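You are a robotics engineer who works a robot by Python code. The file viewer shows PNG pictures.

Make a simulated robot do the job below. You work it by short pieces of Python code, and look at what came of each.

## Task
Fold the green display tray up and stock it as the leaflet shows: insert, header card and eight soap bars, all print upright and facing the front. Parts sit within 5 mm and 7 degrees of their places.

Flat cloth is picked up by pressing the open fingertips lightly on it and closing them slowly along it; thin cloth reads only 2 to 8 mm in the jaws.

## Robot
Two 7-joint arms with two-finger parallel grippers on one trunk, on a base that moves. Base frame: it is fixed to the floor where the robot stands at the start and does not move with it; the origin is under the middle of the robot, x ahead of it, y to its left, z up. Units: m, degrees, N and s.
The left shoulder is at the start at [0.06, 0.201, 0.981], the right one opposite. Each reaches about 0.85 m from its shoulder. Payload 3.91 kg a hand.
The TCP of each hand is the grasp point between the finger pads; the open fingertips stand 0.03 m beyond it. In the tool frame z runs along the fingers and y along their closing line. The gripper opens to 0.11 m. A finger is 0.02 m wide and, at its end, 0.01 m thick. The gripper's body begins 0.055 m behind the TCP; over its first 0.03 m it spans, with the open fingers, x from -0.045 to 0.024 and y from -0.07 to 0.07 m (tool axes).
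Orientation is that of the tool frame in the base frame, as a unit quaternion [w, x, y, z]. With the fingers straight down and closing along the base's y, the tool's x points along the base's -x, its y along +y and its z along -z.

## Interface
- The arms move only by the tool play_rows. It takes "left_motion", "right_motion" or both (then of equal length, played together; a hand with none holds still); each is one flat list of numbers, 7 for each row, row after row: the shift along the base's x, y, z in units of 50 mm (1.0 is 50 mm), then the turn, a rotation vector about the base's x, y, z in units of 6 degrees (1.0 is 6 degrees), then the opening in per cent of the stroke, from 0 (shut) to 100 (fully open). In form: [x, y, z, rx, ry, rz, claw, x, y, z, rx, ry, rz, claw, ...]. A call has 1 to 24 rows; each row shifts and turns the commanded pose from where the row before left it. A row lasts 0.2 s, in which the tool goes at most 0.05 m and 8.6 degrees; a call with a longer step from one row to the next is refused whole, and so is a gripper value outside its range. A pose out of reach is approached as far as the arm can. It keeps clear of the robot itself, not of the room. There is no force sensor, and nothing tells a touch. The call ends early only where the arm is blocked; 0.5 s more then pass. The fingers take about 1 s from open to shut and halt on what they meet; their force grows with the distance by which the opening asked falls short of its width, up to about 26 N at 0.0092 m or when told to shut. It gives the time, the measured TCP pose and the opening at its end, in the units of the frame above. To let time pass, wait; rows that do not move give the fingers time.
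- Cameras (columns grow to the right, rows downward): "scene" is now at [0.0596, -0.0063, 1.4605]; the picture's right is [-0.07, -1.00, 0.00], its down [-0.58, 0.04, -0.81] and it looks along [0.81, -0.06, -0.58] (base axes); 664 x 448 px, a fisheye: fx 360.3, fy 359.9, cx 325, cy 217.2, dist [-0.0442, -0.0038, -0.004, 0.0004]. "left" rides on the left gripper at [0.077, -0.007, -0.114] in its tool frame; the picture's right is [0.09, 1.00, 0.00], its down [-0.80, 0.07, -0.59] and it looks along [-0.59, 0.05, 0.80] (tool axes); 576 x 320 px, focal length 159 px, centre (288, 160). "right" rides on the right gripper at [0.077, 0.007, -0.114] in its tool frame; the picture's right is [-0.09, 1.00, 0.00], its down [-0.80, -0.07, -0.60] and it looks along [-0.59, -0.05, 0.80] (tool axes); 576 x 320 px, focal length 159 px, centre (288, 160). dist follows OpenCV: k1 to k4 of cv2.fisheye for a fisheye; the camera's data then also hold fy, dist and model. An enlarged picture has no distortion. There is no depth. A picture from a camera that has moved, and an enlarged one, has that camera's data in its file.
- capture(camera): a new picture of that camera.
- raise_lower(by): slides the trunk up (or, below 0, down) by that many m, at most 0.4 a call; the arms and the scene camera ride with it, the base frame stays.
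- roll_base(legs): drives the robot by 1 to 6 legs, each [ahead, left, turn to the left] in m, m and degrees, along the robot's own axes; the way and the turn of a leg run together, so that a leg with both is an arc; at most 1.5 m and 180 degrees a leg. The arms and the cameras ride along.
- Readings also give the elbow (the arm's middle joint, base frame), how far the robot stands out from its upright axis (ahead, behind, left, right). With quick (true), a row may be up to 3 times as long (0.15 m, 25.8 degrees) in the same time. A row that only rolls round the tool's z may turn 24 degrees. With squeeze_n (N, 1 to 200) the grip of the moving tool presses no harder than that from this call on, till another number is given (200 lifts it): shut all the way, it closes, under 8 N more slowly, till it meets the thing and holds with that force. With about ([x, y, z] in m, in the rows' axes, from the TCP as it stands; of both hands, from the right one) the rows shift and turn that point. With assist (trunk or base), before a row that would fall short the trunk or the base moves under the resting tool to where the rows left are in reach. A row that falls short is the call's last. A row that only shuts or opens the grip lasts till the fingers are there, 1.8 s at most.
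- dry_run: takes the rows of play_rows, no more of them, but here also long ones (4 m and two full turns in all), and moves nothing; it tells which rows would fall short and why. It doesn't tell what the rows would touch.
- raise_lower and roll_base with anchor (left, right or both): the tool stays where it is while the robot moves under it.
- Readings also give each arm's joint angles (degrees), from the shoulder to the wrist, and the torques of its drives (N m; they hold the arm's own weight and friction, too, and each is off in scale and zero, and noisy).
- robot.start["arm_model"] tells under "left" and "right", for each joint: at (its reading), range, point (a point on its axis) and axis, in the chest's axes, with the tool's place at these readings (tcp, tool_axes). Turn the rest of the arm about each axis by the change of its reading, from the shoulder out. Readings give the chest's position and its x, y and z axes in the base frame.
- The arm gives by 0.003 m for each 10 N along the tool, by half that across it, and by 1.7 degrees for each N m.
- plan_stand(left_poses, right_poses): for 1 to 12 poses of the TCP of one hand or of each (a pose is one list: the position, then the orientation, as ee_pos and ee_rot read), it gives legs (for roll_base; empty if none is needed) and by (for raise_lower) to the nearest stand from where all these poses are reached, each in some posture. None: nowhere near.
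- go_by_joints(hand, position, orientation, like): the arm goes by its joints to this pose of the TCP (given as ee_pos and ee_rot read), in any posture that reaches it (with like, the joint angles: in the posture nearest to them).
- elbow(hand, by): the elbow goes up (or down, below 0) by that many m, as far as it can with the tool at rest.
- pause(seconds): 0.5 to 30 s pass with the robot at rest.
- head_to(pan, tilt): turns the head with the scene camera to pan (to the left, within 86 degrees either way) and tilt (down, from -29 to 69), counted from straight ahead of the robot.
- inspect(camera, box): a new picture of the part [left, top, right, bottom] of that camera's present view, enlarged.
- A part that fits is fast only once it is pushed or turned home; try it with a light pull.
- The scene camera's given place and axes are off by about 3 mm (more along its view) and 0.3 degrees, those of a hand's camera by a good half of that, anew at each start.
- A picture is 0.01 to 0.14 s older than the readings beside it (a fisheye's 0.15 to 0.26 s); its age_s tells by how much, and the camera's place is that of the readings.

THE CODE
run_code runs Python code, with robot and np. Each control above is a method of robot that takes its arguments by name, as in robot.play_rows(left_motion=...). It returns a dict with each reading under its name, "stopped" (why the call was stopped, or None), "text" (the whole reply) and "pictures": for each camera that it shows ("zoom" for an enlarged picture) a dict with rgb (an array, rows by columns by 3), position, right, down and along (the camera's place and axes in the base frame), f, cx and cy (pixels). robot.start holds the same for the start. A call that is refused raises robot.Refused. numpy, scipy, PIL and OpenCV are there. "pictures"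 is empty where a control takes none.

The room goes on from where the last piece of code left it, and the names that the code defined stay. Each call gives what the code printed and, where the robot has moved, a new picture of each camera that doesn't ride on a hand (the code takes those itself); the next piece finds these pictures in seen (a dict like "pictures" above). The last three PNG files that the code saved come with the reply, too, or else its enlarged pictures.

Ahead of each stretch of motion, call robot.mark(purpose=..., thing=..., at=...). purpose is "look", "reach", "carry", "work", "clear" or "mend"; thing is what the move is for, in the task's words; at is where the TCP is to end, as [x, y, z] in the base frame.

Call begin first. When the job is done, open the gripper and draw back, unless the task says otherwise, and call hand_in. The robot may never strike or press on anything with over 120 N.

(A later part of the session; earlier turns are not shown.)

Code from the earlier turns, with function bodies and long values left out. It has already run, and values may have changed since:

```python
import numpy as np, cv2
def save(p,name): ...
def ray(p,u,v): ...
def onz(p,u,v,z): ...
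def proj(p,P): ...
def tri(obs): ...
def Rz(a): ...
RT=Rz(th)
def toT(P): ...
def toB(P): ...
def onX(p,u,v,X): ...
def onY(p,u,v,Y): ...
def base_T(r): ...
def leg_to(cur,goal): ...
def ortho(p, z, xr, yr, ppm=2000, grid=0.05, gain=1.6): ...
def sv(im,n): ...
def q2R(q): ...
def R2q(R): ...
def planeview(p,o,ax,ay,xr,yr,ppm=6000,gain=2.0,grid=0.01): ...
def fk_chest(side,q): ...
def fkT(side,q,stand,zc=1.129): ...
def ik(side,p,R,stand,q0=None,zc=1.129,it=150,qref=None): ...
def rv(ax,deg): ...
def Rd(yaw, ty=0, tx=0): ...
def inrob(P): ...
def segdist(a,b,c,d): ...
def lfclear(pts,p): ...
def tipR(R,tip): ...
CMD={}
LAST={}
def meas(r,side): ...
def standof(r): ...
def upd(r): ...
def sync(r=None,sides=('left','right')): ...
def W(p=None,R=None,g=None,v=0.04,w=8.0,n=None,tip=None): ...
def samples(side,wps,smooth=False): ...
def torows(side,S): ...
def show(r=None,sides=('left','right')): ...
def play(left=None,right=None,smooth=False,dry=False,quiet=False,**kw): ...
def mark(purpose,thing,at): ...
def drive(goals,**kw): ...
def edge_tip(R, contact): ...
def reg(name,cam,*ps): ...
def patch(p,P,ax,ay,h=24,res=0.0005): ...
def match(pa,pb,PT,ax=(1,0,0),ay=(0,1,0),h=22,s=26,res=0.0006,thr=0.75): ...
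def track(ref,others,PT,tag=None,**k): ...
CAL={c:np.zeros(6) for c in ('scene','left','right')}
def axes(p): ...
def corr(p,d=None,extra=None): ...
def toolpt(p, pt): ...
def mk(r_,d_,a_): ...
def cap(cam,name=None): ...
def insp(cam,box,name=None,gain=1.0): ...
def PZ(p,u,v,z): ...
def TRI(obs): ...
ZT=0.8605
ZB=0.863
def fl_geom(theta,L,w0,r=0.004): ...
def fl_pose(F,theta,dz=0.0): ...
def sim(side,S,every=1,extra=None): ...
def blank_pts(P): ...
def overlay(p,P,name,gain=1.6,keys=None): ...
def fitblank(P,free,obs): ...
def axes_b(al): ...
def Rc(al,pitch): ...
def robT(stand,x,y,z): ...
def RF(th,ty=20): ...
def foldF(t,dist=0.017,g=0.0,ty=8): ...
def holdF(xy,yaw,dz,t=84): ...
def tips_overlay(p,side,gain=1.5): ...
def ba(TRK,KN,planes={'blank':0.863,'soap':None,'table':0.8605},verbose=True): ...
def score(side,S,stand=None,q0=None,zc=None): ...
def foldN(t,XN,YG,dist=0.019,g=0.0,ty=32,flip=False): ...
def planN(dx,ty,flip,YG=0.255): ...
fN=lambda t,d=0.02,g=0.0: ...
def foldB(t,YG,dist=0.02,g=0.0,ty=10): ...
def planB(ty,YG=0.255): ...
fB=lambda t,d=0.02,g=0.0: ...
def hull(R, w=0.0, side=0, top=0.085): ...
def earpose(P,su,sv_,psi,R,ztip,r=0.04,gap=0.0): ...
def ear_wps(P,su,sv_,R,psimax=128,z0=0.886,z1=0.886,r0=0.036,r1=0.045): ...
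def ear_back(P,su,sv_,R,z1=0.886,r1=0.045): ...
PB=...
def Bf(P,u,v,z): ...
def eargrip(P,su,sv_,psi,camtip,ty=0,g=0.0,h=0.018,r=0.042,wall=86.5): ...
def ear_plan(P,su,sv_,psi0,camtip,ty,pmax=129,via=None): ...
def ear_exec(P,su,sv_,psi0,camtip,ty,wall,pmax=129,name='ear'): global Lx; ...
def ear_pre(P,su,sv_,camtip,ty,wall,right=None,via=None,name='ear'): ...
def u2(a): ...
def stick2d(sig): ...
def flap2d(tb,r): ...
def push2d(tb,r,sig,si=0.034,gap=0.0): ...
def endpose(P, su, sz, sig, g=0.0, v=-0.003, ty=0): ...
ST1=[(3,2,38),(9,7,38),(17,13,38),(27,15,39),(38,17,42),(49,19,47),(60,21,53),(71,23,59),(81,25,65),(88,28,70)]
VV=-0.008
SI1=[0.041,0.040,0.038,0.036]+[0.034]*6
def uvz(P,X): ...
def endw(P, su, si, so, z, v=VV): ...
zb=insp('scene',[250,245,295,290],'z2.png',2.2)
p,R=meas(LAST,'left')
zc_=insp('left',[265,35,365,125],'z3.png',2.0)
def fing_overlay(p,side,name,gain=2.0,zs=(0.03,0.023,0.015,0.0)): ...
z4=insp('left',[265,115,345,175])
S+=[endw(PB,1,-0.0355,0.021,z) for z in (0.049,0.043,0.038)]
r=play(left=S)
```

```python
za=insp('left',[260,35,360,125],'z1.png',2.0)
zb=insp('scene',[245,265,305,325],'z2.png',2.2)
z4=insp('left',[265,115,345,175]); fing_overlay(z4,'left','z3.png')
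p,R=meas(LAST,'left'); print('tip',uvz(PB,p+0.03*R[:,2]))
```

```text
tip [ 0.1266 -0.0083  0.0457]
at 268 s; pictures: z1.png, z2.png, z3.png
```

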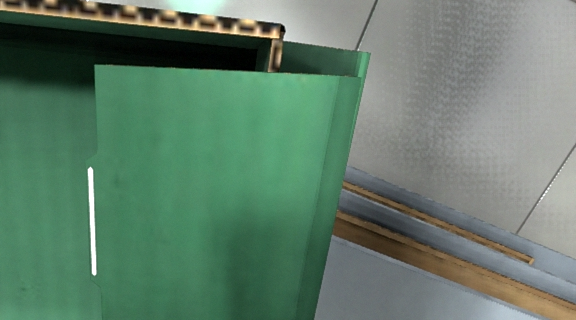

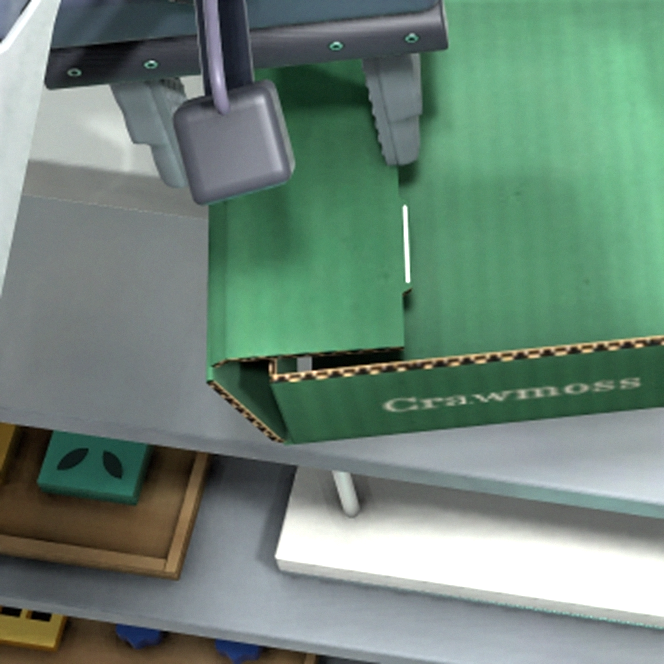

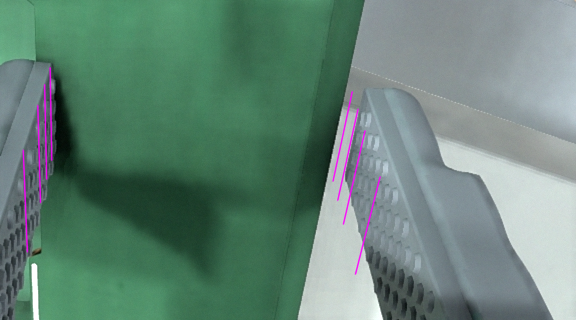

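```python
for nm,o in dict(corner=[(za,95,66),(zb,403,347)],h2=[(za,338,75),(zb,225,359)],h1=[(za,362,78),(zb,211,366)],outer=[(za,371,53),(zb,207,381)],wallend=[(za,283,26),(zb,273,375)],wh1=[(za,90,168),(zb,408,282)],wh2=[(za,94,274),(zb,405,206)]).items():
    X,e=TRI(o); print(nm,uvz(PB,X),np.round(e,4))
P,R=meas(LAST,'left')
for uv in [(52,63),(366,88),(345,182)]:
    o,d=ray(corr(z4),*uv); o=toT(o); d=RT.T@d
    ol=R.T@(o-P); dl=R.T@d; t=(0.03-ol[2])/dl[2]; print(uv,np.round(ol+t*dl,4))
print(CAL)
```

```text
corner [ 0.0947 -0.0782  0.0408] [0.0005 0.0005]
h2 [ 0.1453 -0.082   0.0539] [0.001 0.001]
h1 [ 0.1504 -0.082   0.0506] [0.0016 0.0016]
outer [ 0.1514 -0.0863  0.05  ] [0.0014 0.0014]
wallend [ 0.1323 -0.0887  0.054 ] [0.0017 0.0017]
wh1 [ 0.0925 -0.057   0.0397] [0.0006 0.0006]
wh2 [ 0.0923 -0.0297  0.0368] [0.0002 0.0002]
(52, 63) [ 0.0108 -0.0277  0.03  ]
(366, 88) [0.0108 0.0307 0.03  ]
(345, 182) [-0.01    0.0308  0.03  ]
{'scene': array([ 0.0004,  0.0008,  0.003 , -0.0029,  0.0016,  0.0011]), 'left': array([-0.0005, -0.0012, -0.0001, -0.0005, -0.0017,  0.0007]), 'right': array([ 0.002 , -0.002 ,  0.    , -0.0034,  0.0001,  0.0024])}
at 268 s; pictures: none, as the robot has not moved
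```

```python
def hp(P,su,i,o,v=VV):
    i=np.array(i,float); o=np.array(o,float); d=o-i
    return endpose(P,su,(i+o)/2,90+np.degrees(np.arctan2(d[1],d[0])),g=float(np.linalg.norm(d)),v=v)
def lead(S,k=1):
    # grip orders k rows ahead of the arm
    G=[s[2] for s in S]; G=G[k:]+[G[-1]]*k
    return [(s[0],s[1],g) for s,g in zip(S,G)]
K=[((-0.0350,0.041),(0.0211,0.0360)),((-0.0345,0.044),(0.0208,0.0330)),((-0.0350,0.045),(0.0140,0.0340)),((-0.0360,0.046),(0.0075,0.0355)),((-0.0375,0.046),(0.0020,0.0360)),((-0.0402,0.045),(-0.0007,0.0350))]
S=lead([hp(PB,1,*k) for k in K]); print([round(s[2],4) for s in S])
r=play(left=S); print(r['left_joint torques'])
za=insp('left',[220,20,390,190],'z1.png',1.8)
zb=insp('scene',[230,210,340,320],'z2.png',1.8)
```

```text
[0.0564, 0.0502, 0.0447, 0.0407, 0.0407, 0.0407]
left tip [-0.0011  0.4241  0.9045] err mm [-2.7  2.1  1.6] deg [ 0.6 -0.1 -0.1] w 0.0419 q [-25  38 -36 118  31  29 -18] elb [-0.16  0.46  1.41]
[-5.58, -7.88, 2.71, -2.72, 0.7, 0.4, 0.06]
at 269 s; pictures: scene, z1.png, z2.png
```

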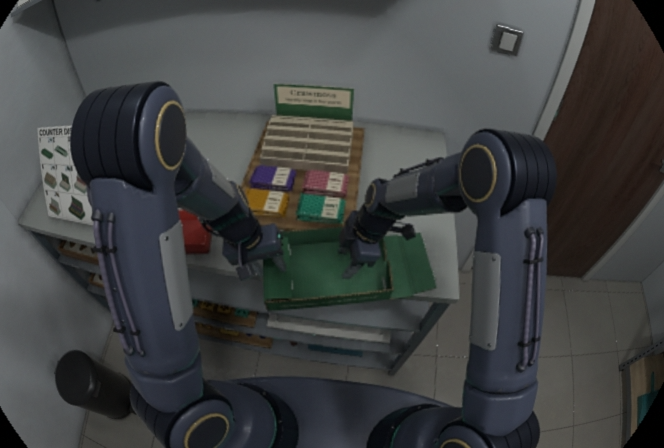

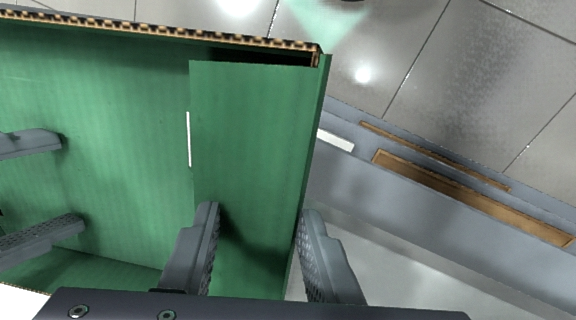

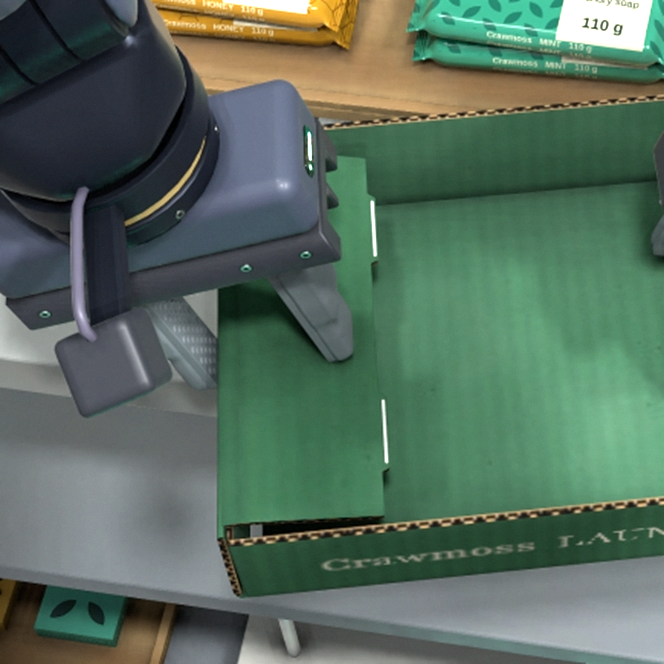

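```python
K=[((-0.0400,0.038),(0.0005,0.0335)),((-0.0365,0.031),(0.0007,0.030)),((-0.0320,0.025),(0.0010,0.025)),((-0.0265,0.021),(0.0010,0.021)),((-0.0200,0.018),(0.0010,0.018))]
S=[hp(PB,1,*k) for k in K]
mark('work','left roll-over of the display tray',S[-1][0])
r=play(left=S); print(r['left_joint torques'])
za=insp('left',[220,20,390,190],'z1.png',1.8)
zb=insp('scene',[230,210,340,320],'z2.png',1.8)
```

```text
left tip [-0.0016  0.4309  0.8848] err mm [-0.5 -1.5  3.8] deg [ 0.1 -0.1 -0.1] w 0.0225 q [-38  48 -45 116  25  29  -4] elb [-0.15  0.38  1.39]
[-3.46, -8.21, 1.1, -1.53, 0.34, -0.12, -0.07]
at 271 s; pictures: scene, z1.png, z2.png
```

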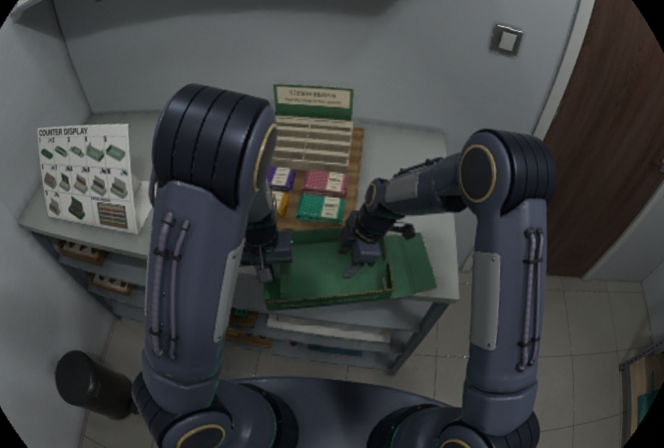

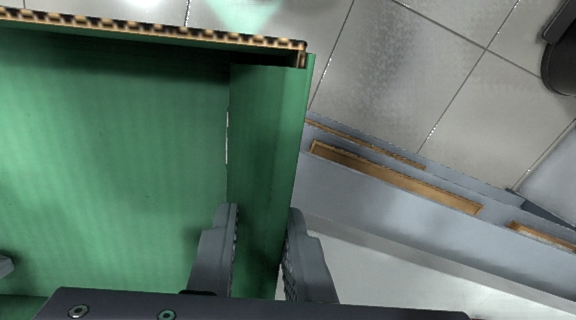

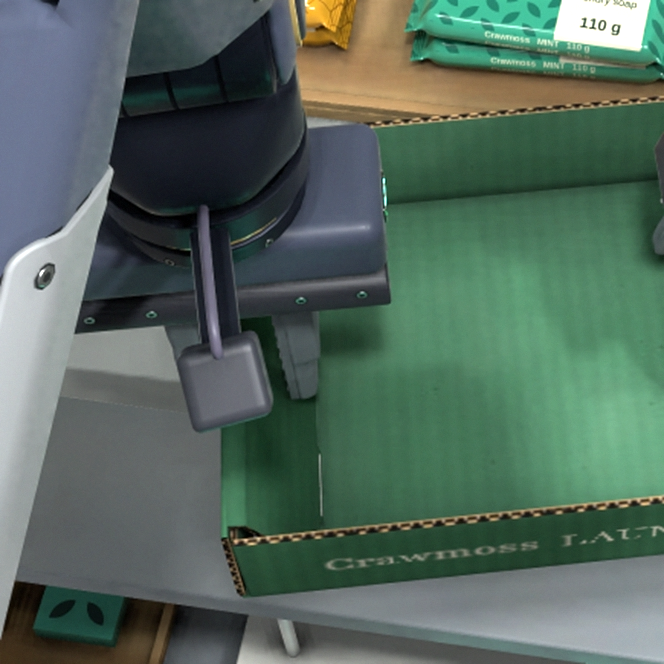

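```python
S=[hp(PB,1,(-0.0150,0.015),(0.0015,0.015)),hp(PB,1,(-0.0100,0.014),(0.0015,0.014)),endpose(PB,1,(-0.0032,0.014),90,g=0.0,v=VV),endpose(PB,1,(-0.0030,0.014),90,g=0.0,v=VV),endpose(PB,1,(-0.0030,0.014),90,g=0.0,v=VV)]
r=play(left=S); print(r['left_joint torques'])
za=insp('left',[240,30,350,170],'z1.png',2.2)
zb=insp('scene',[245,250,315,320],'z2.png',2.2)
```

```text
left tip [-0.0012  0.4327  0.8835] err mm [ 1.3 -5.3  6.5] deg [-1.2 -0.5 -0.2] w 0.02 q [-35  47 -43 116  25  28  -6] elb [-0.14  0.39  1.39]
[-0.28, -5.79, -2.38, 0.22, -0.84, -0.51, -0.09]
at 272 s; pictures: scene, z1.png, z2.png
```

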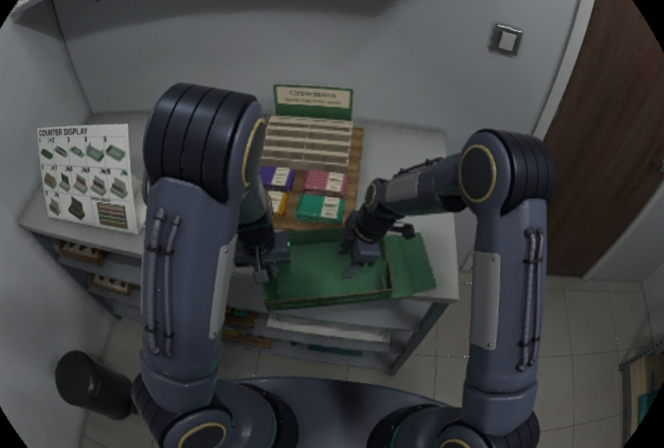

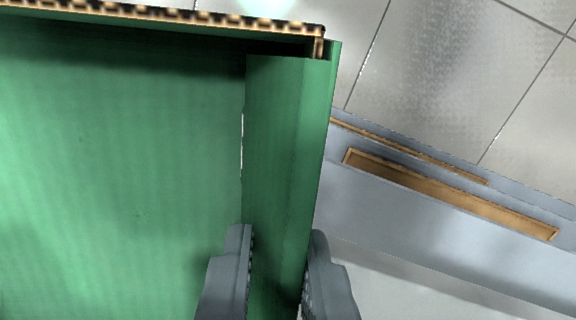

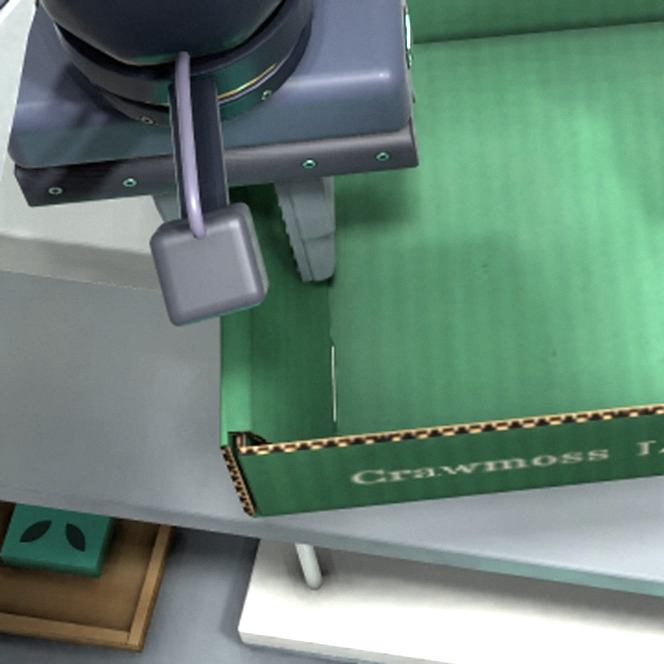

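```python
for nm,o in dict(h2=[(za,301,58),(zb,250,432)],h1=[(za,333,60),(zb,230,432)],outer=[(za,341,42),(zb,222,447)],wallend=[(za,323,28),(zb,240,451)],wh1=[(za,242,113),(zb,335,420)],wh2=[(za,242,176),(zb,333,346)]).items():
    X,e=TRI(o); print(nm,uvz(PB,X),np.round(e,4))
p,R=meas(LAST,'left'); print('tip',uvz(PB,p+0.03*R[:,2]))
z1=insp('left',[270,35,325,75],'z1.png',2.6)
z2=insp('scene',[260,278,292,310],'z2.png',2.6)
z3=insp('left',[270,70,325,120],'z3.png',2.6)
```

```text
h2 [ 0.1271 -0.0818  0.0486] [0.0002 0.0002]
h1 [ 0.1339 -0.0822  0.051 ] [0.0016 0.0016]
outer [ 0.1358 -0.0862  0.0501] [0.0011 0.0011]
wallend [ 0.1306 -0.0885  0.0511] [0.0012 0.0012]
wh1 [ 0.1072 -0.058  -0.0003] [0.0008 0.0008]
wh2 [ 0.1076 -0.0297 -0.0067] [0.001 0.001]
tip [ 0.1249 -0.008   0.0205]
at 272 s; pictures: z1.png, z2.png, z3.png
```

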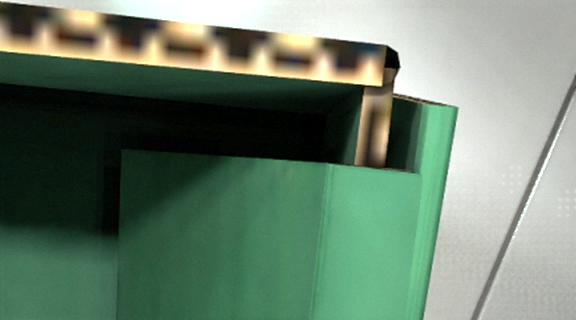

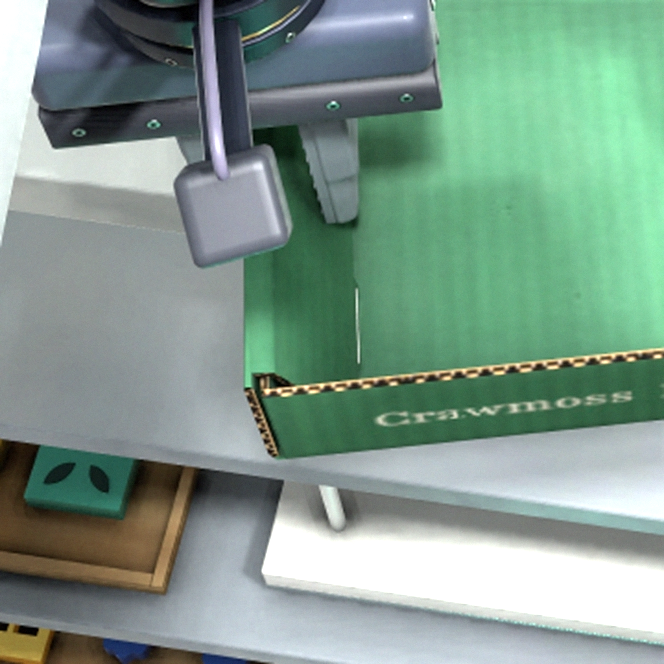

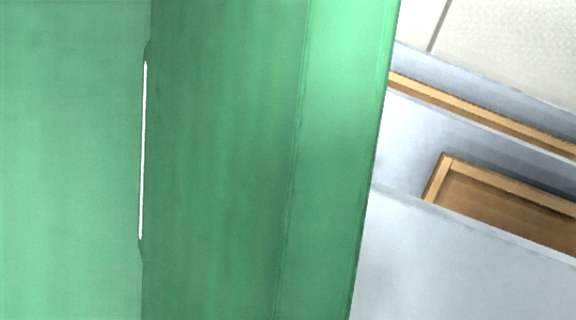

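```python
def hpe(P,su,I,t,E=(0.001,0.051),g=None,v=VV):
    # inner tip at I, outer pad plane through the wall's top edge E, wrist leaning inward by t
    b=u2(t); I=np.array(I,float); w=float((np.array(E)-I)@b); p,R,_=hp(P,su,I,I+w*b,v=v); return p,R,(w if g is None else g)
S=[hpe(PB,1,(-0.021,0.019),0,E=(0.003,0.051)),hpe(PB,1,(-0.023,0.018),3,E=(0.003,0.051)),hpe(PB,1,(-0.026,0.014),9,E=(0.0025,0.051)),hpe(PB,1,(-0.0275,0.010),14,E=(0.002,0.051)),hpe(PB,1,(-0.0275,0.0075),14,E=(0.002,0.051))]
S=lead(S); S[-2]=(S[-2][0],S[-2][1],S[-1][2]); S[-3]=(S[-3][0],S[-3][1],S[-1][2]); print([round(s[2],4) for s in S]); print(score('left',S))
r=play(left=S); print(r['left_joint torques'])
p,R=meas(LAST,'left'); w=LAST['left_grip_width']; print('inner',uvz(PB,p+0.03*R[:,2]-w/2*R[:,1]),'outer',uvz(PB,p+0.03*R[:,2]+w/2*R[:,1]))
za=insp('left',[240,30,350,170],'z1.png',2.2)
zb=insp('scene',[245,250,315,320],'z2.png',2.2)
```

```text
[0.0277, 0.0339, 0.0391, 0.0391, 0.0391]
{'err': np.float64(0.0), 'margin': array([ 81,  56,  95,  36, 139,  80, 164]), 'step': 5, 'qend': array([-48,  62, -52, 111,  21,  35,   7]), 'elbmin': array([-0.15,  0.3 ,  1.36]), 'elbmax': array([-0.14,  0.38,  1.39])}
left tip [-0.0018  0.4327  0.8782] err mm [-0.4 -0.7  3. ] deg [ 0.2  0.1 -0.2] w 0.0396 q [-50  62 -53 112  22  36   7] elb [-0.15  0.29  1.36]
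[-3.4, -10.1, -1.13, -1.23, 0.01, -0.2, -0.06]
inner [ 0.1058 -0.0087  0.0104] outer [ 0.1442 -0.0086  0.0201]
at 274 s; pictures: scene, z1.png, z2.png
```

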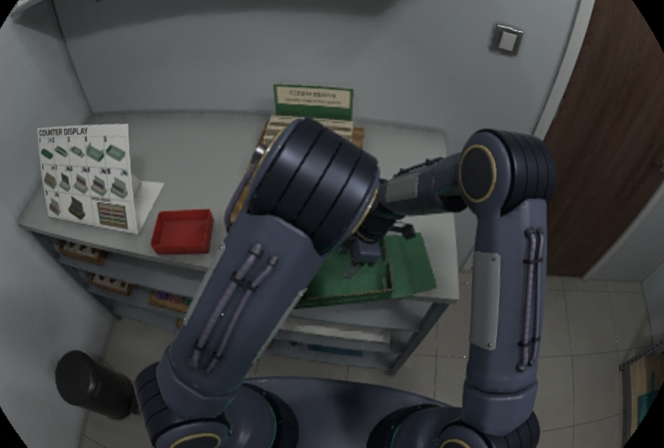

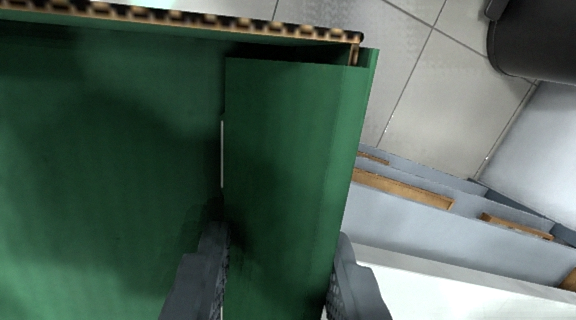

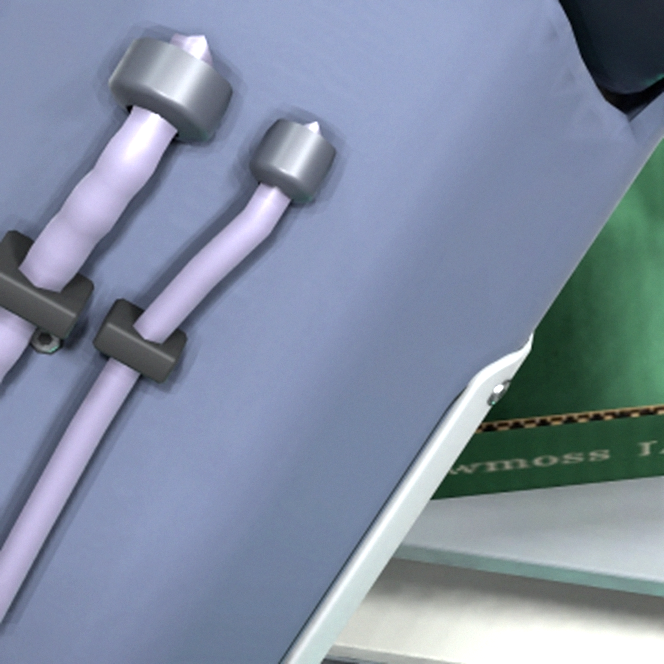

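```python
E0=(0.0,0.051)
S=[hpe(PB,1,(-0.0265,0.0090),14,E=E0,g=0.033),hpe(PB,1,(-0.0235,0.0095),14,E=E0,g=0.026),hpe(PB,1,(-0.0190,0.0105),14,E=E0,g=0.018),hpe(PB,1,(-0.0140,0.0115),13,E=E0,g=0.008),hpe(PB,1,(-0.0110,0.012),12,E=E0,g=0.0),hpe(PB,1,(-0.0100,0.012),12,E=E0,g=0.0)]
r=play(left=S); print(r['left_joint torques'])
p,R=meas(LAST,'left'); w=LAST['left_grip_width']; print('inner',uvz(PB,p+0.03*R[:,2]-w/2*R[:,1]),'outer',uvz(PB,p+0.03*R[:,2]+w/2*R[:,1]))
za=insp('left',[240,30,350,170],'z1.png',2.6)
pl=cap('left','l.png'); pr=cap('right','r.png')
```

```text
left tip [-0.0027  0.4358  0.8814] err mm [ 0.1 -3.7  4.7] deg [-1.7 -0.5 -0.3] w 0.0261 q [-47  58 -52 113  23  33   4] elb [-0.15  0.32  1.37]
[-2.01, -7.6, -2.04, 0.47, -0.9, 0.02, -0.11]
inner [ 0.1155 -0.0088  0.0161] outer [ 0.1411 -0.0087  0.0207]
at 276 s; pictures: scene, z1.png, l.png, r.png
```

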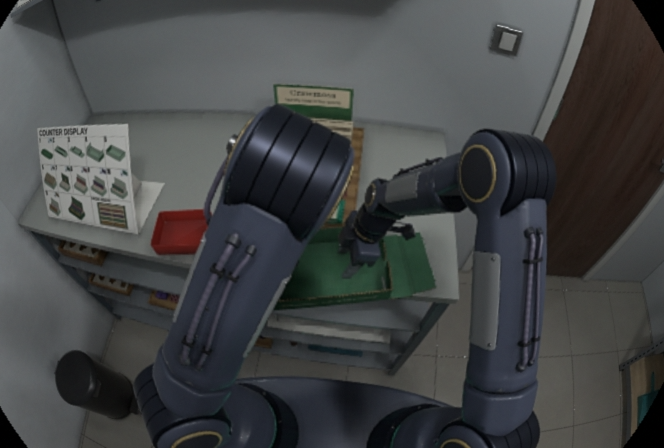

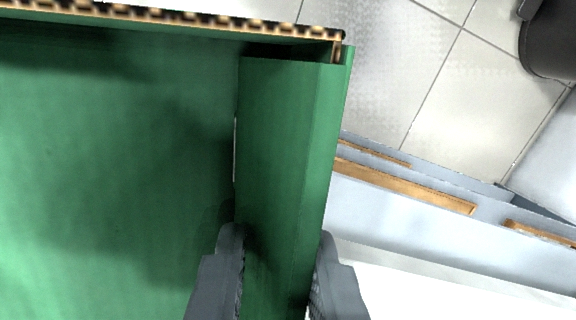

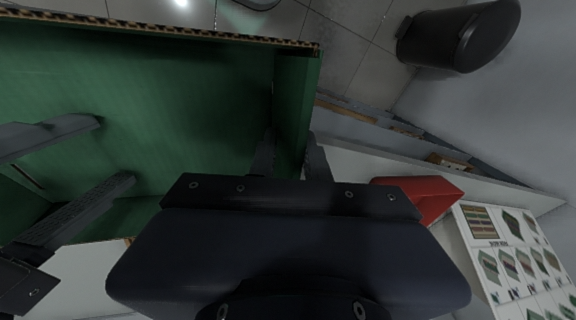

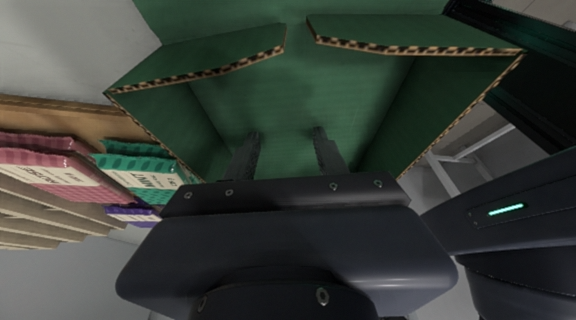

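```python
z1=insp('left',[262,35,327,100],'z1.png',3.0)
z2=insp('left',[255,70,330,150],'z2.png',3.0)
for nm,uv,z in [('wh1',(235,117),0.001),('wh2',(234,182),0.001),('corner',(240,57),0.003),('h2',(315,63),0.051),('wallend',(346,31),0.051),('outer',(356,46),0.052),('floor/near wall',(100,39),0.0)]:
    print(nm,uvz(PB,PZ(za,*uv,ZB+z)))
```

```text
wh1 [ 0.1121 -0.0582  0.001 ]
wh2 [ 0.1123 -0.0322  0.001 ]
corner [ 0.1133 -0.0783  0.003 ]
h2 [ 0.1272 -0.0814  0.051 ]
wallend [ 0.1341 -0.0887  0.051 ]
outer [ 0.137  -0.0859  0.052 ]
floor/near wall [ 0.0662 -0.0798  0.    ]
at 276 s; pictures: z1.png, z2.png
```

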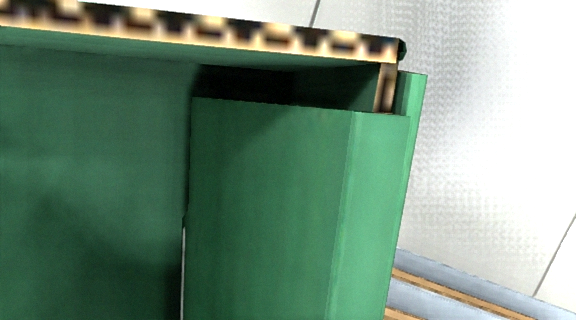

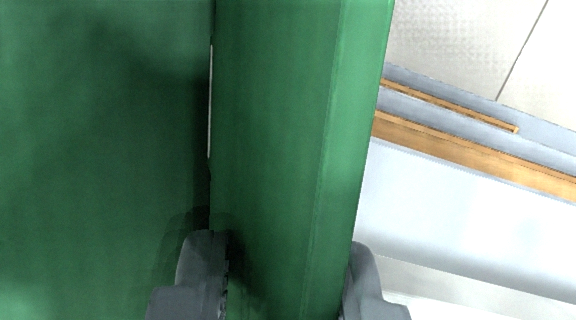

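```python
def wrench(side,q,dt):
    st,zc=standof(LAST); p,R,pts,axs=fkT(side,q,st,zc); tip=p+0.03*R[:,2]
    J=np.array([np.r_[np.cross(a,tip-o),a] for a,o in zip(axs,pts)])
    # force on the hand = -dt ; ridge on moments
    A=np.vstack([J,np.diag([0,0,0,.3,.3,.3])]); x=np.linalg.lstsq(A,np.r_[-np.array(dt),np.zeros(6)],rcond=None)[0]
    return np.round(x,1),np.round(J@x+dt,2)
t0=np.array([-2.64,-8.63,-0.2,-2.14,0.0,-0.12,-0.1]); t1=np.array([0.07,0.85,2.79,0.84,0.9,-1.14,0.05])
print('14mm z',wrench('left',[-44,47,-50,115,24,35,-2],t1-t0))
t2=np.array([-3.46,-8.21,1.1,-1.53,0.34,-0.12,-0.07]); t3=np.array([-0.28,-5.79,-2.38,0.22,-0.84,-0.51,-0.09])
print('1.8,-3.8,2.7',wrench('left',[-35,47,-43,116,25,28,-6],t3-t2))
t4=np.array([-3.4,-10.1,-1.13,-1.23,0.01,-0.2,-0.06]); t5=np.array([-2.01,-7.6,-2.04,0.47,-0.9,0.02,-0.11])
print('.5,-3,1.7',wrench('left',[-47,58,-52,113,23,33,4],t5-t4)); show(LAST)
```

```text
14mm z (array([-6.4,  5. , 37.8, -1.2, -0.3, -0.4]), array([-0.28,  0.24, -0.33, -0.03,  0.36,  0.14, -0.21]))
1.8,-3.8,2.7 (array([ 1.1, -7.9,  4.7, -0.6, -0.2,  0. ]), array([-0.09,  0.06, -0.08, -0.02,  0.04,  0.04,  0.01]))
.5,-3,1.7 (array([ 0.9, -2.7,  4.3, -1.1, -0.3,  0.1]), array([-0.09,  0.1 , -0.07, -0.03,  0.01,  0.06,  0.04]))
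left tip [-0.0027  0.4358  0.8814] err mm [ 0.1 -3.7  4.7] deg [-1.7 -0.5 -0.3] w 0.0261 q [-47  58 -52 113  23  33   4] elb [-0.15  0.32  1.37]
right tip [0.06   0.2726 0.8649] err mm [0.  0.1 5.8] deg [ 0.2  0.1 -0. ] w 0.0549 q [-24  58 -10  92  13  36 -96] elb [-0.08  0.1   1.34]
at 276 s; pictures: none, as the robot has not moved
```

```python
S=[hpe(PB,1,(-0.0215,0.014),10,E=(0.002,0.051)),hpe(PB,1,(-0.0260,0.010),10,E=(0.002,0.051)),hpe(PB,1,(-0.0300,0.005),10,E=(0.002,0.051)),hpe(PB,1,(-0.0320,0.000),10,E=(0.002,0.051)),hpe(PB,1,(-0.0320,-0.002),10,E=(0.002,0.051))]
gw=S[-1][2]; S=[(s[0],s[1],g) for s,g in zip(S,[0.034,0.039,gw,gw,gw])]; print(gw)
pr0=CMD['right']['p'].copy()
SR=[(pr0+[0,0,-0.005*k/5],CMD['right']['R'],CMD['right']['g']) for k in range(1,6)]
r=play(left=S,right=SR); print(r['left_joint torques'])
def pads(side='left',P=None):
    P=P or PB; p,R=meas(LAST,side); w=LAST[side+'_grip_width']; print('-y pad',uvz(P,p+0.03*R[:,2]-w/2*R[:,1]),'+y pad',uvz(P,p+0.03*R[:,2]+w/2*R[:,1]))
pads()
za=insp('left',[240,30,350,170],'z1.png',3.0)
z2=insp('left',[245,100,330,165],'z2.png',3.2)
```

```text
0.04268681701876238
left tip [-0.0015  0.4293  0.8683] err mm [-0.9 -1.6  3.6] deg [-0.1 -0.3 -0.2] w 0.0425 q [-45  59 -50 113  24  32   4] elb [-0.15  0.32  1.36]
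right tip [0.0602 0.2726 0.8646] err mm [ 0.2  0.1 10.5] deg [ 0.1 -0.  -0.1] w 0.0549 q [-24  58 -10  92  13  36 -96] elb [-0.08  0.1   1.34]
[-4.79, -9.24, 0.28, -1.8, 0.27, 0.22, 0.03]
-y pad [ 0.1007 -0.0092  0.0017] +y pad [ 0.1426 -0.0091  0.009 ]
at 277 s; pictures: scene, z1.png, z2.png
```

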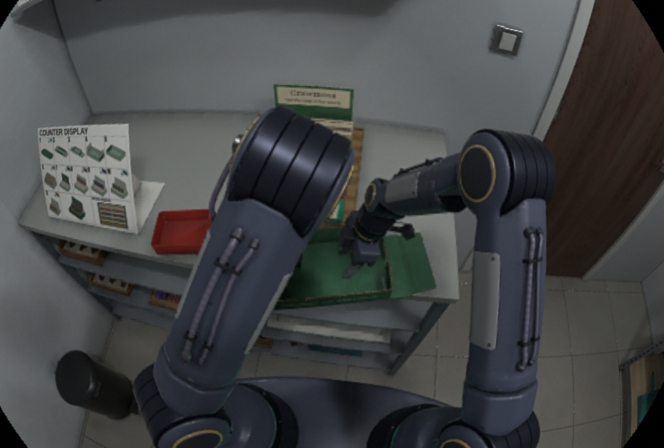

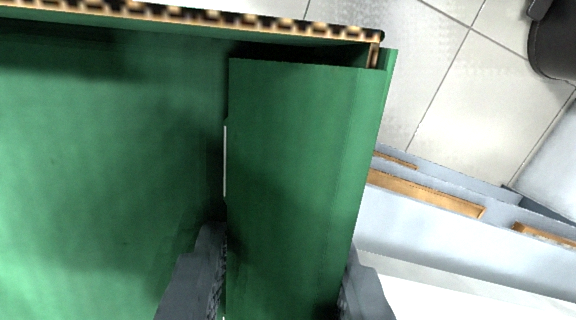

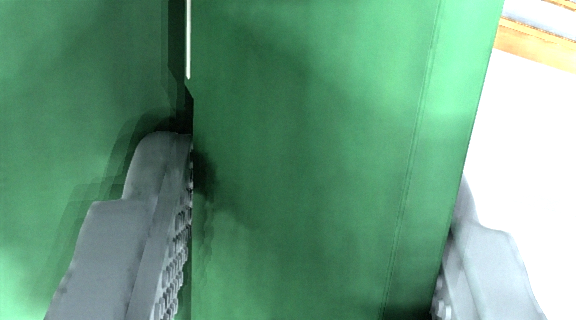

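```python
def shift(s,P,du): 
    n,e=axes_b(P['al']); return (s[0]+du*e,s[1],s[2])
E0=(0.001,0.051)
S=[hpe(PB,1,(-0.028,-0.001),10,E=E0,g=0.032),hpe(PB,1,(-0.022,-0.001),10,E=E0,g=0.022),hpe(PB,1,(-0.016,-0.0005),9,E=E0,g=0.010),hpe(PB,1,(-0.011,0.0),8,E=E0,g=0.0),shift(hpe(PB,1,(-0.008,0.0),8,E=E0,g=0.0),PB,0.002),shift(hpe(PB,1,(-0.008,0.0),8,E=E0,g=0.0),PB,0.004)]
r=play(left=S); print(r['left_joint torques']); pads(); show(LAST,['right'])
za=insp('left',[240,30,350,170],'z1.png',3.0)
z2=insp('left',[245,100,330,165],'z2.png',3.2)
```

```text
STOPPED stopped in row 6 (right hand): the arm was blocked; the commanded pose is now the measured one
left tip [-0.0025  0.4411  0.8682] err mm [ 1.5 -2.7  4.3] deg [-2.9 -0.8 -0.4] w 0.0114 q [-40  54 -46 115  24  28  -2] elb [-0.14  0.36  1.38]
Traceback (most recent call last):
  File "code131", line 5, in <module>
    r=play(left=S); print(r['left_joint torques']); pads(); show(LAST,['right'])
  File "code15", line 54, in play
    print('STOPPED',r['stopped']); show(r,S.keys()); sync(r,S.keys()); raise RuntimeError('stopped')
                                                                       ^^^^^^^^^^^^^^^^^^^^^^^^^^^^^
RuntimeError: stopped
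at 279 s; pictures: scene
```

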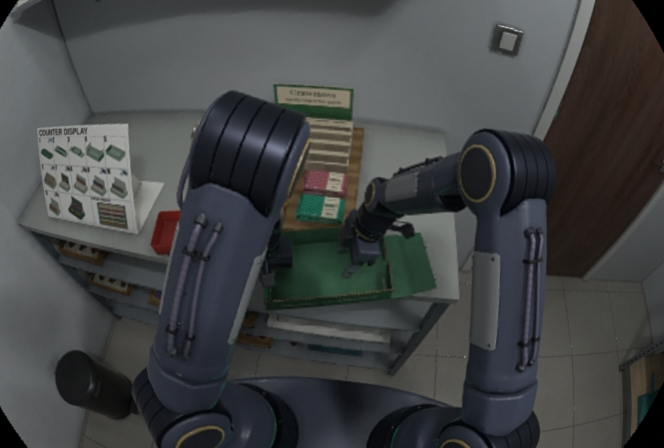

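```python
print(LAST['text'][:900]); pads(); sync(None,['right']); show(LAST)
za=insp('left',[240,30,350,170],'z1.png',3.0)
zb=insp('scene',[255,255,315,315],'z2.png',2.2)
pr=cap('right','r.png')
```

```text
time_s: 279.2
left_ee_pos: [0.6767, 0.0883, 0.8981]
left_ee_rot: [0.018, 0.395, 0.918, 0.04]
left_grip_width: 0.0114
left_joint angles: [-39.5, 53.6, -46.5, 115.2, 24.0, 28.1, -1.8]
left_joint torques: [-3.99, -8.77, -0.74, -1.23, -0.29, -0.2, 0.02]
left_elbow: [0.54, 0.1663, 1.3757]
right_ee_pos: [0.559, -0.0542, 0.8953]
right_ee_rot: [0.146, -0.367, 0.917, 0.058]
right_grip_width: 0.0545
right_joint angles: [-24.3, 58.3, -9.9, 91.7, 12.6, 35.7, -95.2]
right_joint torques: [-5.26, -14.9, 1.3, -3.08, 0.1, 0.19, -0.1]
right_elbow: [0.3386, -0.0084, 1.3351]
left joints allow a turn about the tool's z of: [240.0, -210.0]
trunk travel left (down, up): [-0.574, 0.016]
robot x, y, heading: [0.3114, 0.3479, -60.5]
stands out: [0.539, 0.287, 0.299, 0.294]
chest position: [0.313, 0.3452, 1.1293]
chest axes: [[0.4958, -0.8685, -0.0021], [0.8685, 0.4958, -0.0004], [0.0014, -0.0017, 1.0]]
head pan, 
-y pad [ 0.1277 -0.0072  0.0047] +y pad [ 0.1391 -0.0072  0.0057]
left tip [-0.0025  0.4411  0.8682] err mm [0. 0. 0.] deg [0. 0. 0.] w 0.0114 q [-40  54 -46 115  24  28  -2] elb [-0.14  0.36  1.38]
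right tip [0.0616 0.2749 0.8668] err mm [0. 0. 0.] deg [0. 0. 0.] w 0.0545 q [-24  58 -10  92  13  36 -95] elb [-0.08  0.1   1.34]
at 279 s; pictures: z1.png, z2.png, r.png
```

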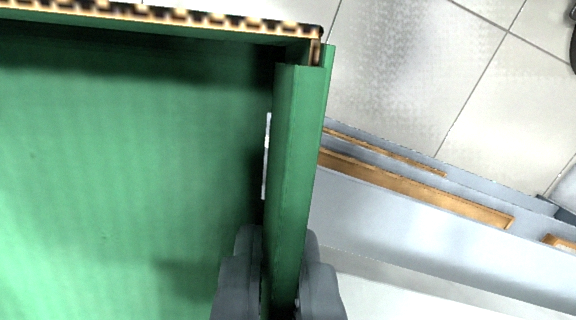

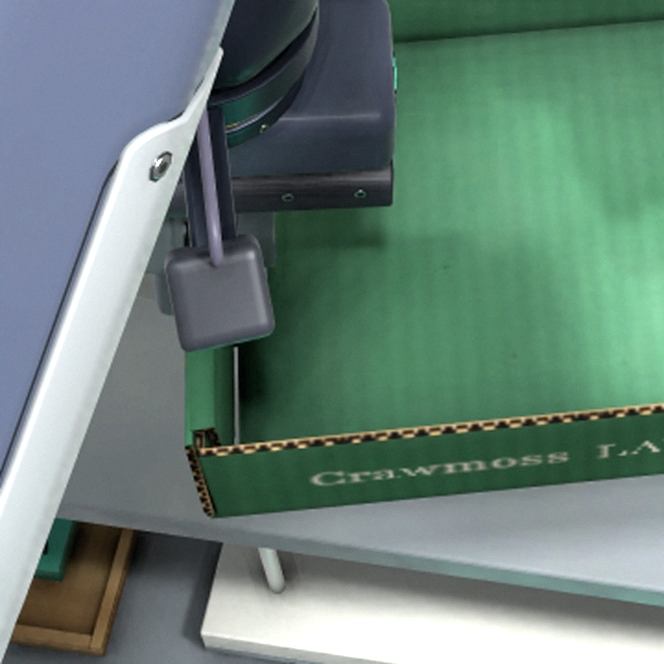

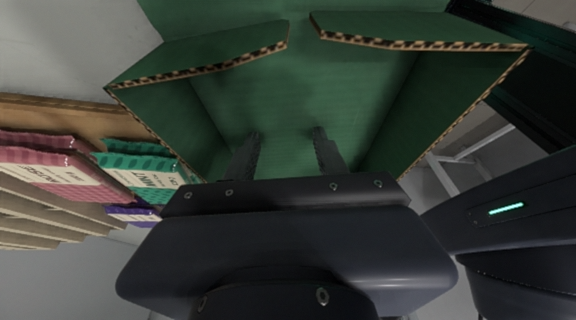

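```python
ps=cap('scene')
zs=insp('scene',[330,110,480,310])
im=ortho(corr(zs),ZT-0.001,(-0.05,0.60),(-0.05,0.33),ppm=1500,grid=0.05,gain=1.6); sv(im,'o1.png')
sv(np.clip(zs['rgb']*1.5,0,255).astype(np.uint8),'z1.png')
```

```text
at 279 s; pictures: o1.png, z1.png
```

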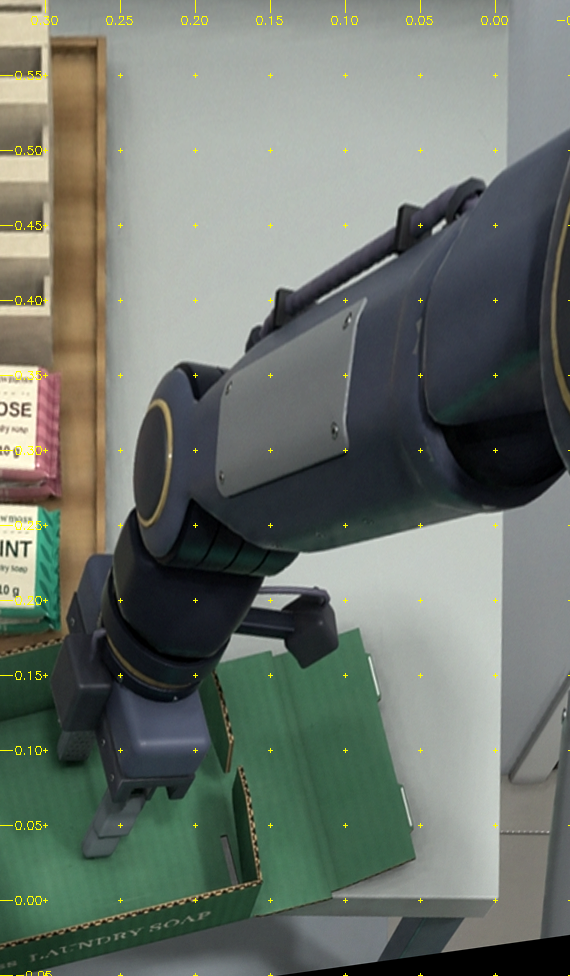

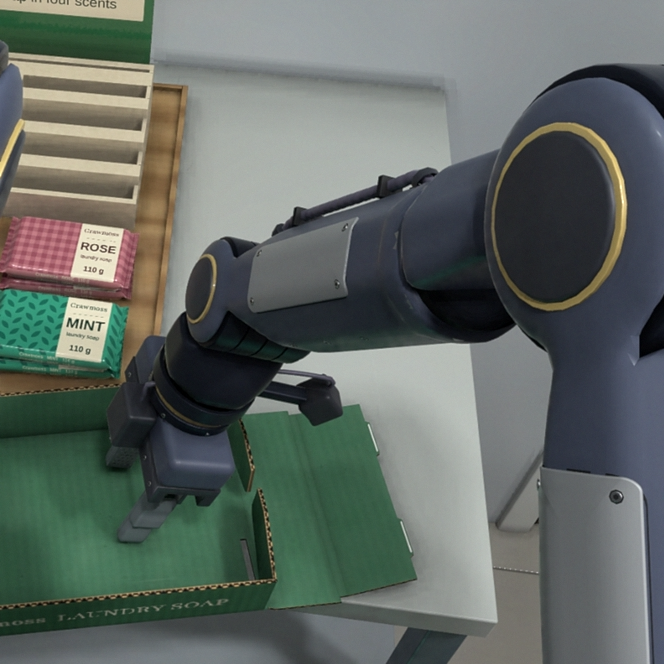

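```python
PF=dict(PB); PF.update(x=0.115,y=0.119,al=0.0)
def right_end(P):
    su=-1
    A=[endpose(P,su,push2d(*s,si=si),s[2],v=VV) for s,si in zip(ST1,SI1)]
    def op(r,w,sig=70,si=0.036):
        I=push2d(90.5,r,sig,si=si); return hp(P,su,I,I+w*u2(sig-90))
    B=[op(40,0.018,si=0.034),op(52,0.038,si=0.034),op(62,0.056,si=0.034),op(72,0.056,si=0.033),op(82,0.056,si=0.032),op(92,0.050,si=0.032)]
    return A,B
A,B=right_end(PF)
pre=endpose(PF,-1,(0.135,-0.012),38,v=VV)
K=[((-0.0402,0.047),(0.0,0.035)),((-0.0385,0.038),(0.001,0.0335))]
D=[hp(PF,-1,*k) for k in K]+[hpe(PF,-1,(-0.034,0.022),4),hpe(PF,-1,(-0.032,-0.002),10),hpe(PF,-1,(-0.008,0),8)]
up=CMD['right']['p']+[0,0,0.095]
SR=samples('right',[W(p=up,g=0.055,n=3),W(tip=(0.107,-0.17,0.95),R=pre[1],g=0.0)],smooth=True)
Lp=endpose(PF,1,(-0.002,0.005),90,g=0,v=-0.007)
Rh=Rd(-90,18); hold=(tipR(Rh,Bf(PF,0.033,0,0.858)),Rh,0.055)
for st in [None,(-0.39,0.20,0),(-0.36,0.25,0),(-0.38,0.15,0)]:
    print(st,'R',score('right',SR+[pre]+A+B+D,st))
    print('  L',score('left',samples('left',[W(p=Lp[0],R=Lp[1]),W(p=Lp[0]+[0,0,0.07]),W(p=hold[0]+[0,0,0.07],R=Rh),W(p=hold[0])]),st))
```

```text
None R {'err': np.float64(0.0), 'margin': array([ 95,  47,  97,  39, 119,  11,  78]), 'step': 9, 'qend': array([-26,  61, -49,  91,  22,  39, -19]), 'elbmin': array([-0.12, -0.16,  1.17]), 'elbmax': array([-0.07,  0.13,  1.38])}
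  L {'err': np.float64(0.0), 'margin': array([ 81,  48, 102,  42, 139,  60, 100]), 'step': 7, 'qend': array([-28,  68,  -8,  75,   9,  38, -72]), 'elbmin': array([-0.15,  0.28,  1.3 ]), 'elbmax': array([-0.07,  0.37,  1.37])}
(-0.39, 0.2, 0) R {'err': np.float64(0.0), 'margin': array([ 93,  52,  97,  57, 118,  20,  84]), 'step': 10, 'qend': array([-33,  63, -49,  95,  23,  38, -14]), 'elbmin': array([-0.12, -0.18,  1.21]), 'elbmax': array([-0.06,  0.12,  1.39])}
  L {'err': np.float64(0.0), 'margin': array([ 83,  53, 101,  37, 140,  64,  96]), 'step': 6, 'qend': array([-23,  63,  -7,  84,   7,  34, -76]), 'elbmin': array([-0.13,  0.26,  1.31]), 'elbmax': array([-0.05,  0.35,  1.38])}
(-0.36, 0.25, 0) R {'err': np.float64(0.0), 'margin': array([ 96,  52,  96,  50, 119,  14,  79]), 'step': 10, 'qend': array([-29,  58, -50, 102,  23,  33, -22]), 'elbmin': array([-0.1 , -0.16,  1.2 ]), 'elbmax': array([-0.04,  0.14,  1.4 ])}
  L {'err': np.float64(0.0), 'margin': array([ 75,  51, 103,  32, 138,  65, 102]), 'step': 6, 'qend': array([-30,  64,  -6,  86,   8,  31, -70]), 'elbmin': array([-0.13,  0.28,  1.32]), 'elbmax': array([-0.04,  0.37,  1.38])}
(-0.38, 0.15, 0) R {'err': np.float64(0.0), 'margin': array([ 87,  52,  98,  54, 116,  27,  89]), 'step': 13, 'qend': array([-39,  64, -48,  96,  24,  39,  -9]), 'elbmin': array([-0.11, -0.21,  1.24]), 'elbmax': array([-0.04,  0.1 ,  1.4 ])}
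  L {'err': np.float64(0.0), 'margin': array([ 86,  57, 101,  36, 141,  67,  91]), 'step': 11, 'qend': array([-17,  58,  -6,  91,   6,  32, -81]), 'elbmin': array([-0.12,  0.24,  1.33]), 'elbmax': array([-0.05,  0.34,  1.39])}
at 279 s; pictures: none, as the robot has not moved
```

```python
ST1R=[(3,2,45),(9,7,45),(17,13,45),(27,15,45),(38,17,46),(49,19,50),(60,21,55),(71,23,60),(81,25,65),(88,28,70)]
pre=endpose(PF,-1,(0.135,-0.012),45,v=VV)
SR=samples('right',[W(p=up,g=0.055,n=3),W(tip=(0.107,-0.165,0.95),R=pre[1],g=0.0)],smooth=True)
t0=CMD['left']['p']+0.03*CMD['left']['R'][:,2]; R0=Rd(14.2)
SL=samples('left',[W(tip=t0+[0,0,0.001],R=R0,g=0.0,n=2),W(tip=t0+[0,0,0.016],n=2),W(tip=(0.028,0.262,0.886),R=Rd(0),n=8),W(tip=(0.108,0.243,0.882),n=4)],smooth=True)
print(len(SL),len(SR))
mark('carry','display tray',SL[-1][0])
r=play(left=SL,right=SR)
za=insp('left',[150,0,400,180],'z1.png',1.8)
zs=insp('scene',[310,160,500,300],'z2.png',1.6)
```

```text
16 17
left tip [0.106  0.2431 0.8815] err mm [-2.  -0.7 -0.5] deg [ 1.6 -0.1  0.1] w 0.0086 q [-47  70 -40  80  24  50  10] elb [-0.13  0.27  1.32]
right tip [ 0.1066 -0.1665  0.9486] err mm [-0.4 -1.4 -1.4] deg [-0.   0.2 -0.2] w 0.0 q [ 28  56 -27  51  39  96 -50] elb [-0.1  -0.14  1.26]
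at 284 s; pictures: scene, z1.png, z2.png
```

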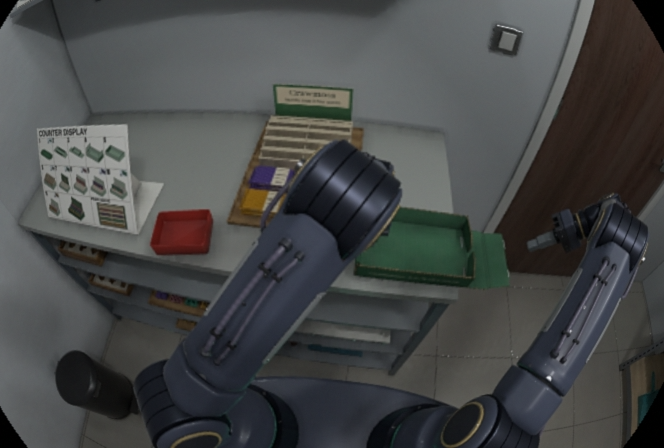

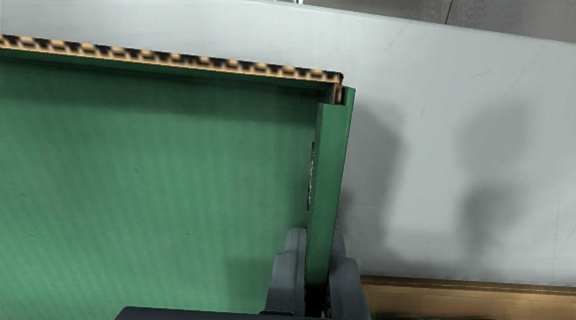

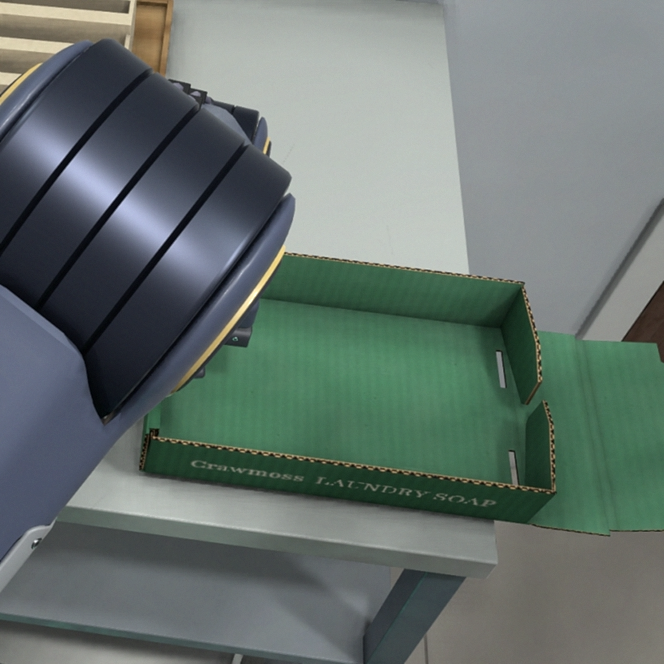

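```python
pr=cap('right','r.png'); pl=cap('left','l.png')
for nm,uv,z in [('nearL',(153,438),0.928),('nearR',(553,491),0.925),('farR',(523,283),0.925)]:
    print(nm,[np.round(PZ(zs,*uv,z+d),4) for d in(-0.005,0.005)])
print('nearL',TRI([(zs,153,438),(za,340,78)]))
for uv in[(365,277),(570,287)]: print('board',np.round(PZ(za,*uv,ZT+0.007),4))
for uv in[(5,42),(170,58),(340,78),(355,90)]: print('wall',np.round(PZ(za,*uv,0.9285),4))
```

```text
nearL [array([0.0295, 0.24  , 0.923 ]), array([0.0236, 0.2403, 0.933 ])]
nearR [array([ 0.0274, -0.0216,  0.92  ]), array([ 0.0216, -0.0174,  0.93  ])]
farR [array([ 0.201 , -0.0225,  0.92  ]), array([ 0.1926, -0.0183,  0.93  ])]
nearL (array([0.0255, 0.2411, 0.9302]), array([0.0009, 0.0009]))
board [0.1342 0.2827 0.8675]
board [0.1328 0.4345 0.8675]
wall [0.0259 0.1552 0.9285]
wall [0.0254 0.1962 0.9285]
wall [0.0257 0.2421 0.9285]
wall [0.0281 0.2468 0.9285]
at 284 s; pictures: r.png, l.png
```

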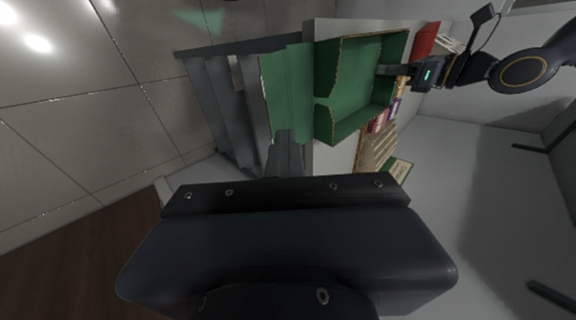

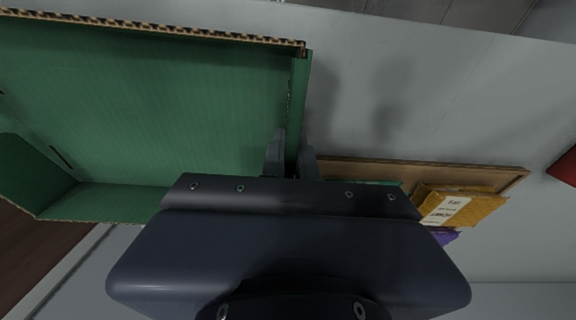

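```python
t0=CMD['left']['p']+0.03*CMD['left']['R'][:,2]; R0=rv([1,0,0],-1.2)@CMD['left']['R']
t1=t0+[0.002,0.0075,-0.0155]
r=play(left=[W(tip=t0+[0.002,0.006,-0.007],R=R0,n=1),W(tip=t1,n=2)])
mark('clear','left roll-over of the display tray',t1+[0,0,0.03])
r=play(left=[W(g=0.034,n=1)])
za=insp('left',[240,30,350,170],'z1.png',2.2); print(LAST['left_joint torques'])
```

```text
left tip [0.1081 0.2511 0.8668] err mm [-2.  -0.   0.3] deg [ 1.3 -0.1  0.1] w 0.0086 q [-45  70 -38  81  24  47   8] elb [-0.12  0.28  1.31]
left tip [0.108  0.2505 0.8658] err mm [-1.9 -1.  -0.7] deg [1.9 0.1 0.1] w 0.034 q [-45  70 -39  80  24  48   8] elb [-0.12  0.28  1.32]
[-5.21, -15.15, -0.85, -3.24, 0.05, 0.03, 0.01]
at 286 s; pictures: scene, z1.png
```

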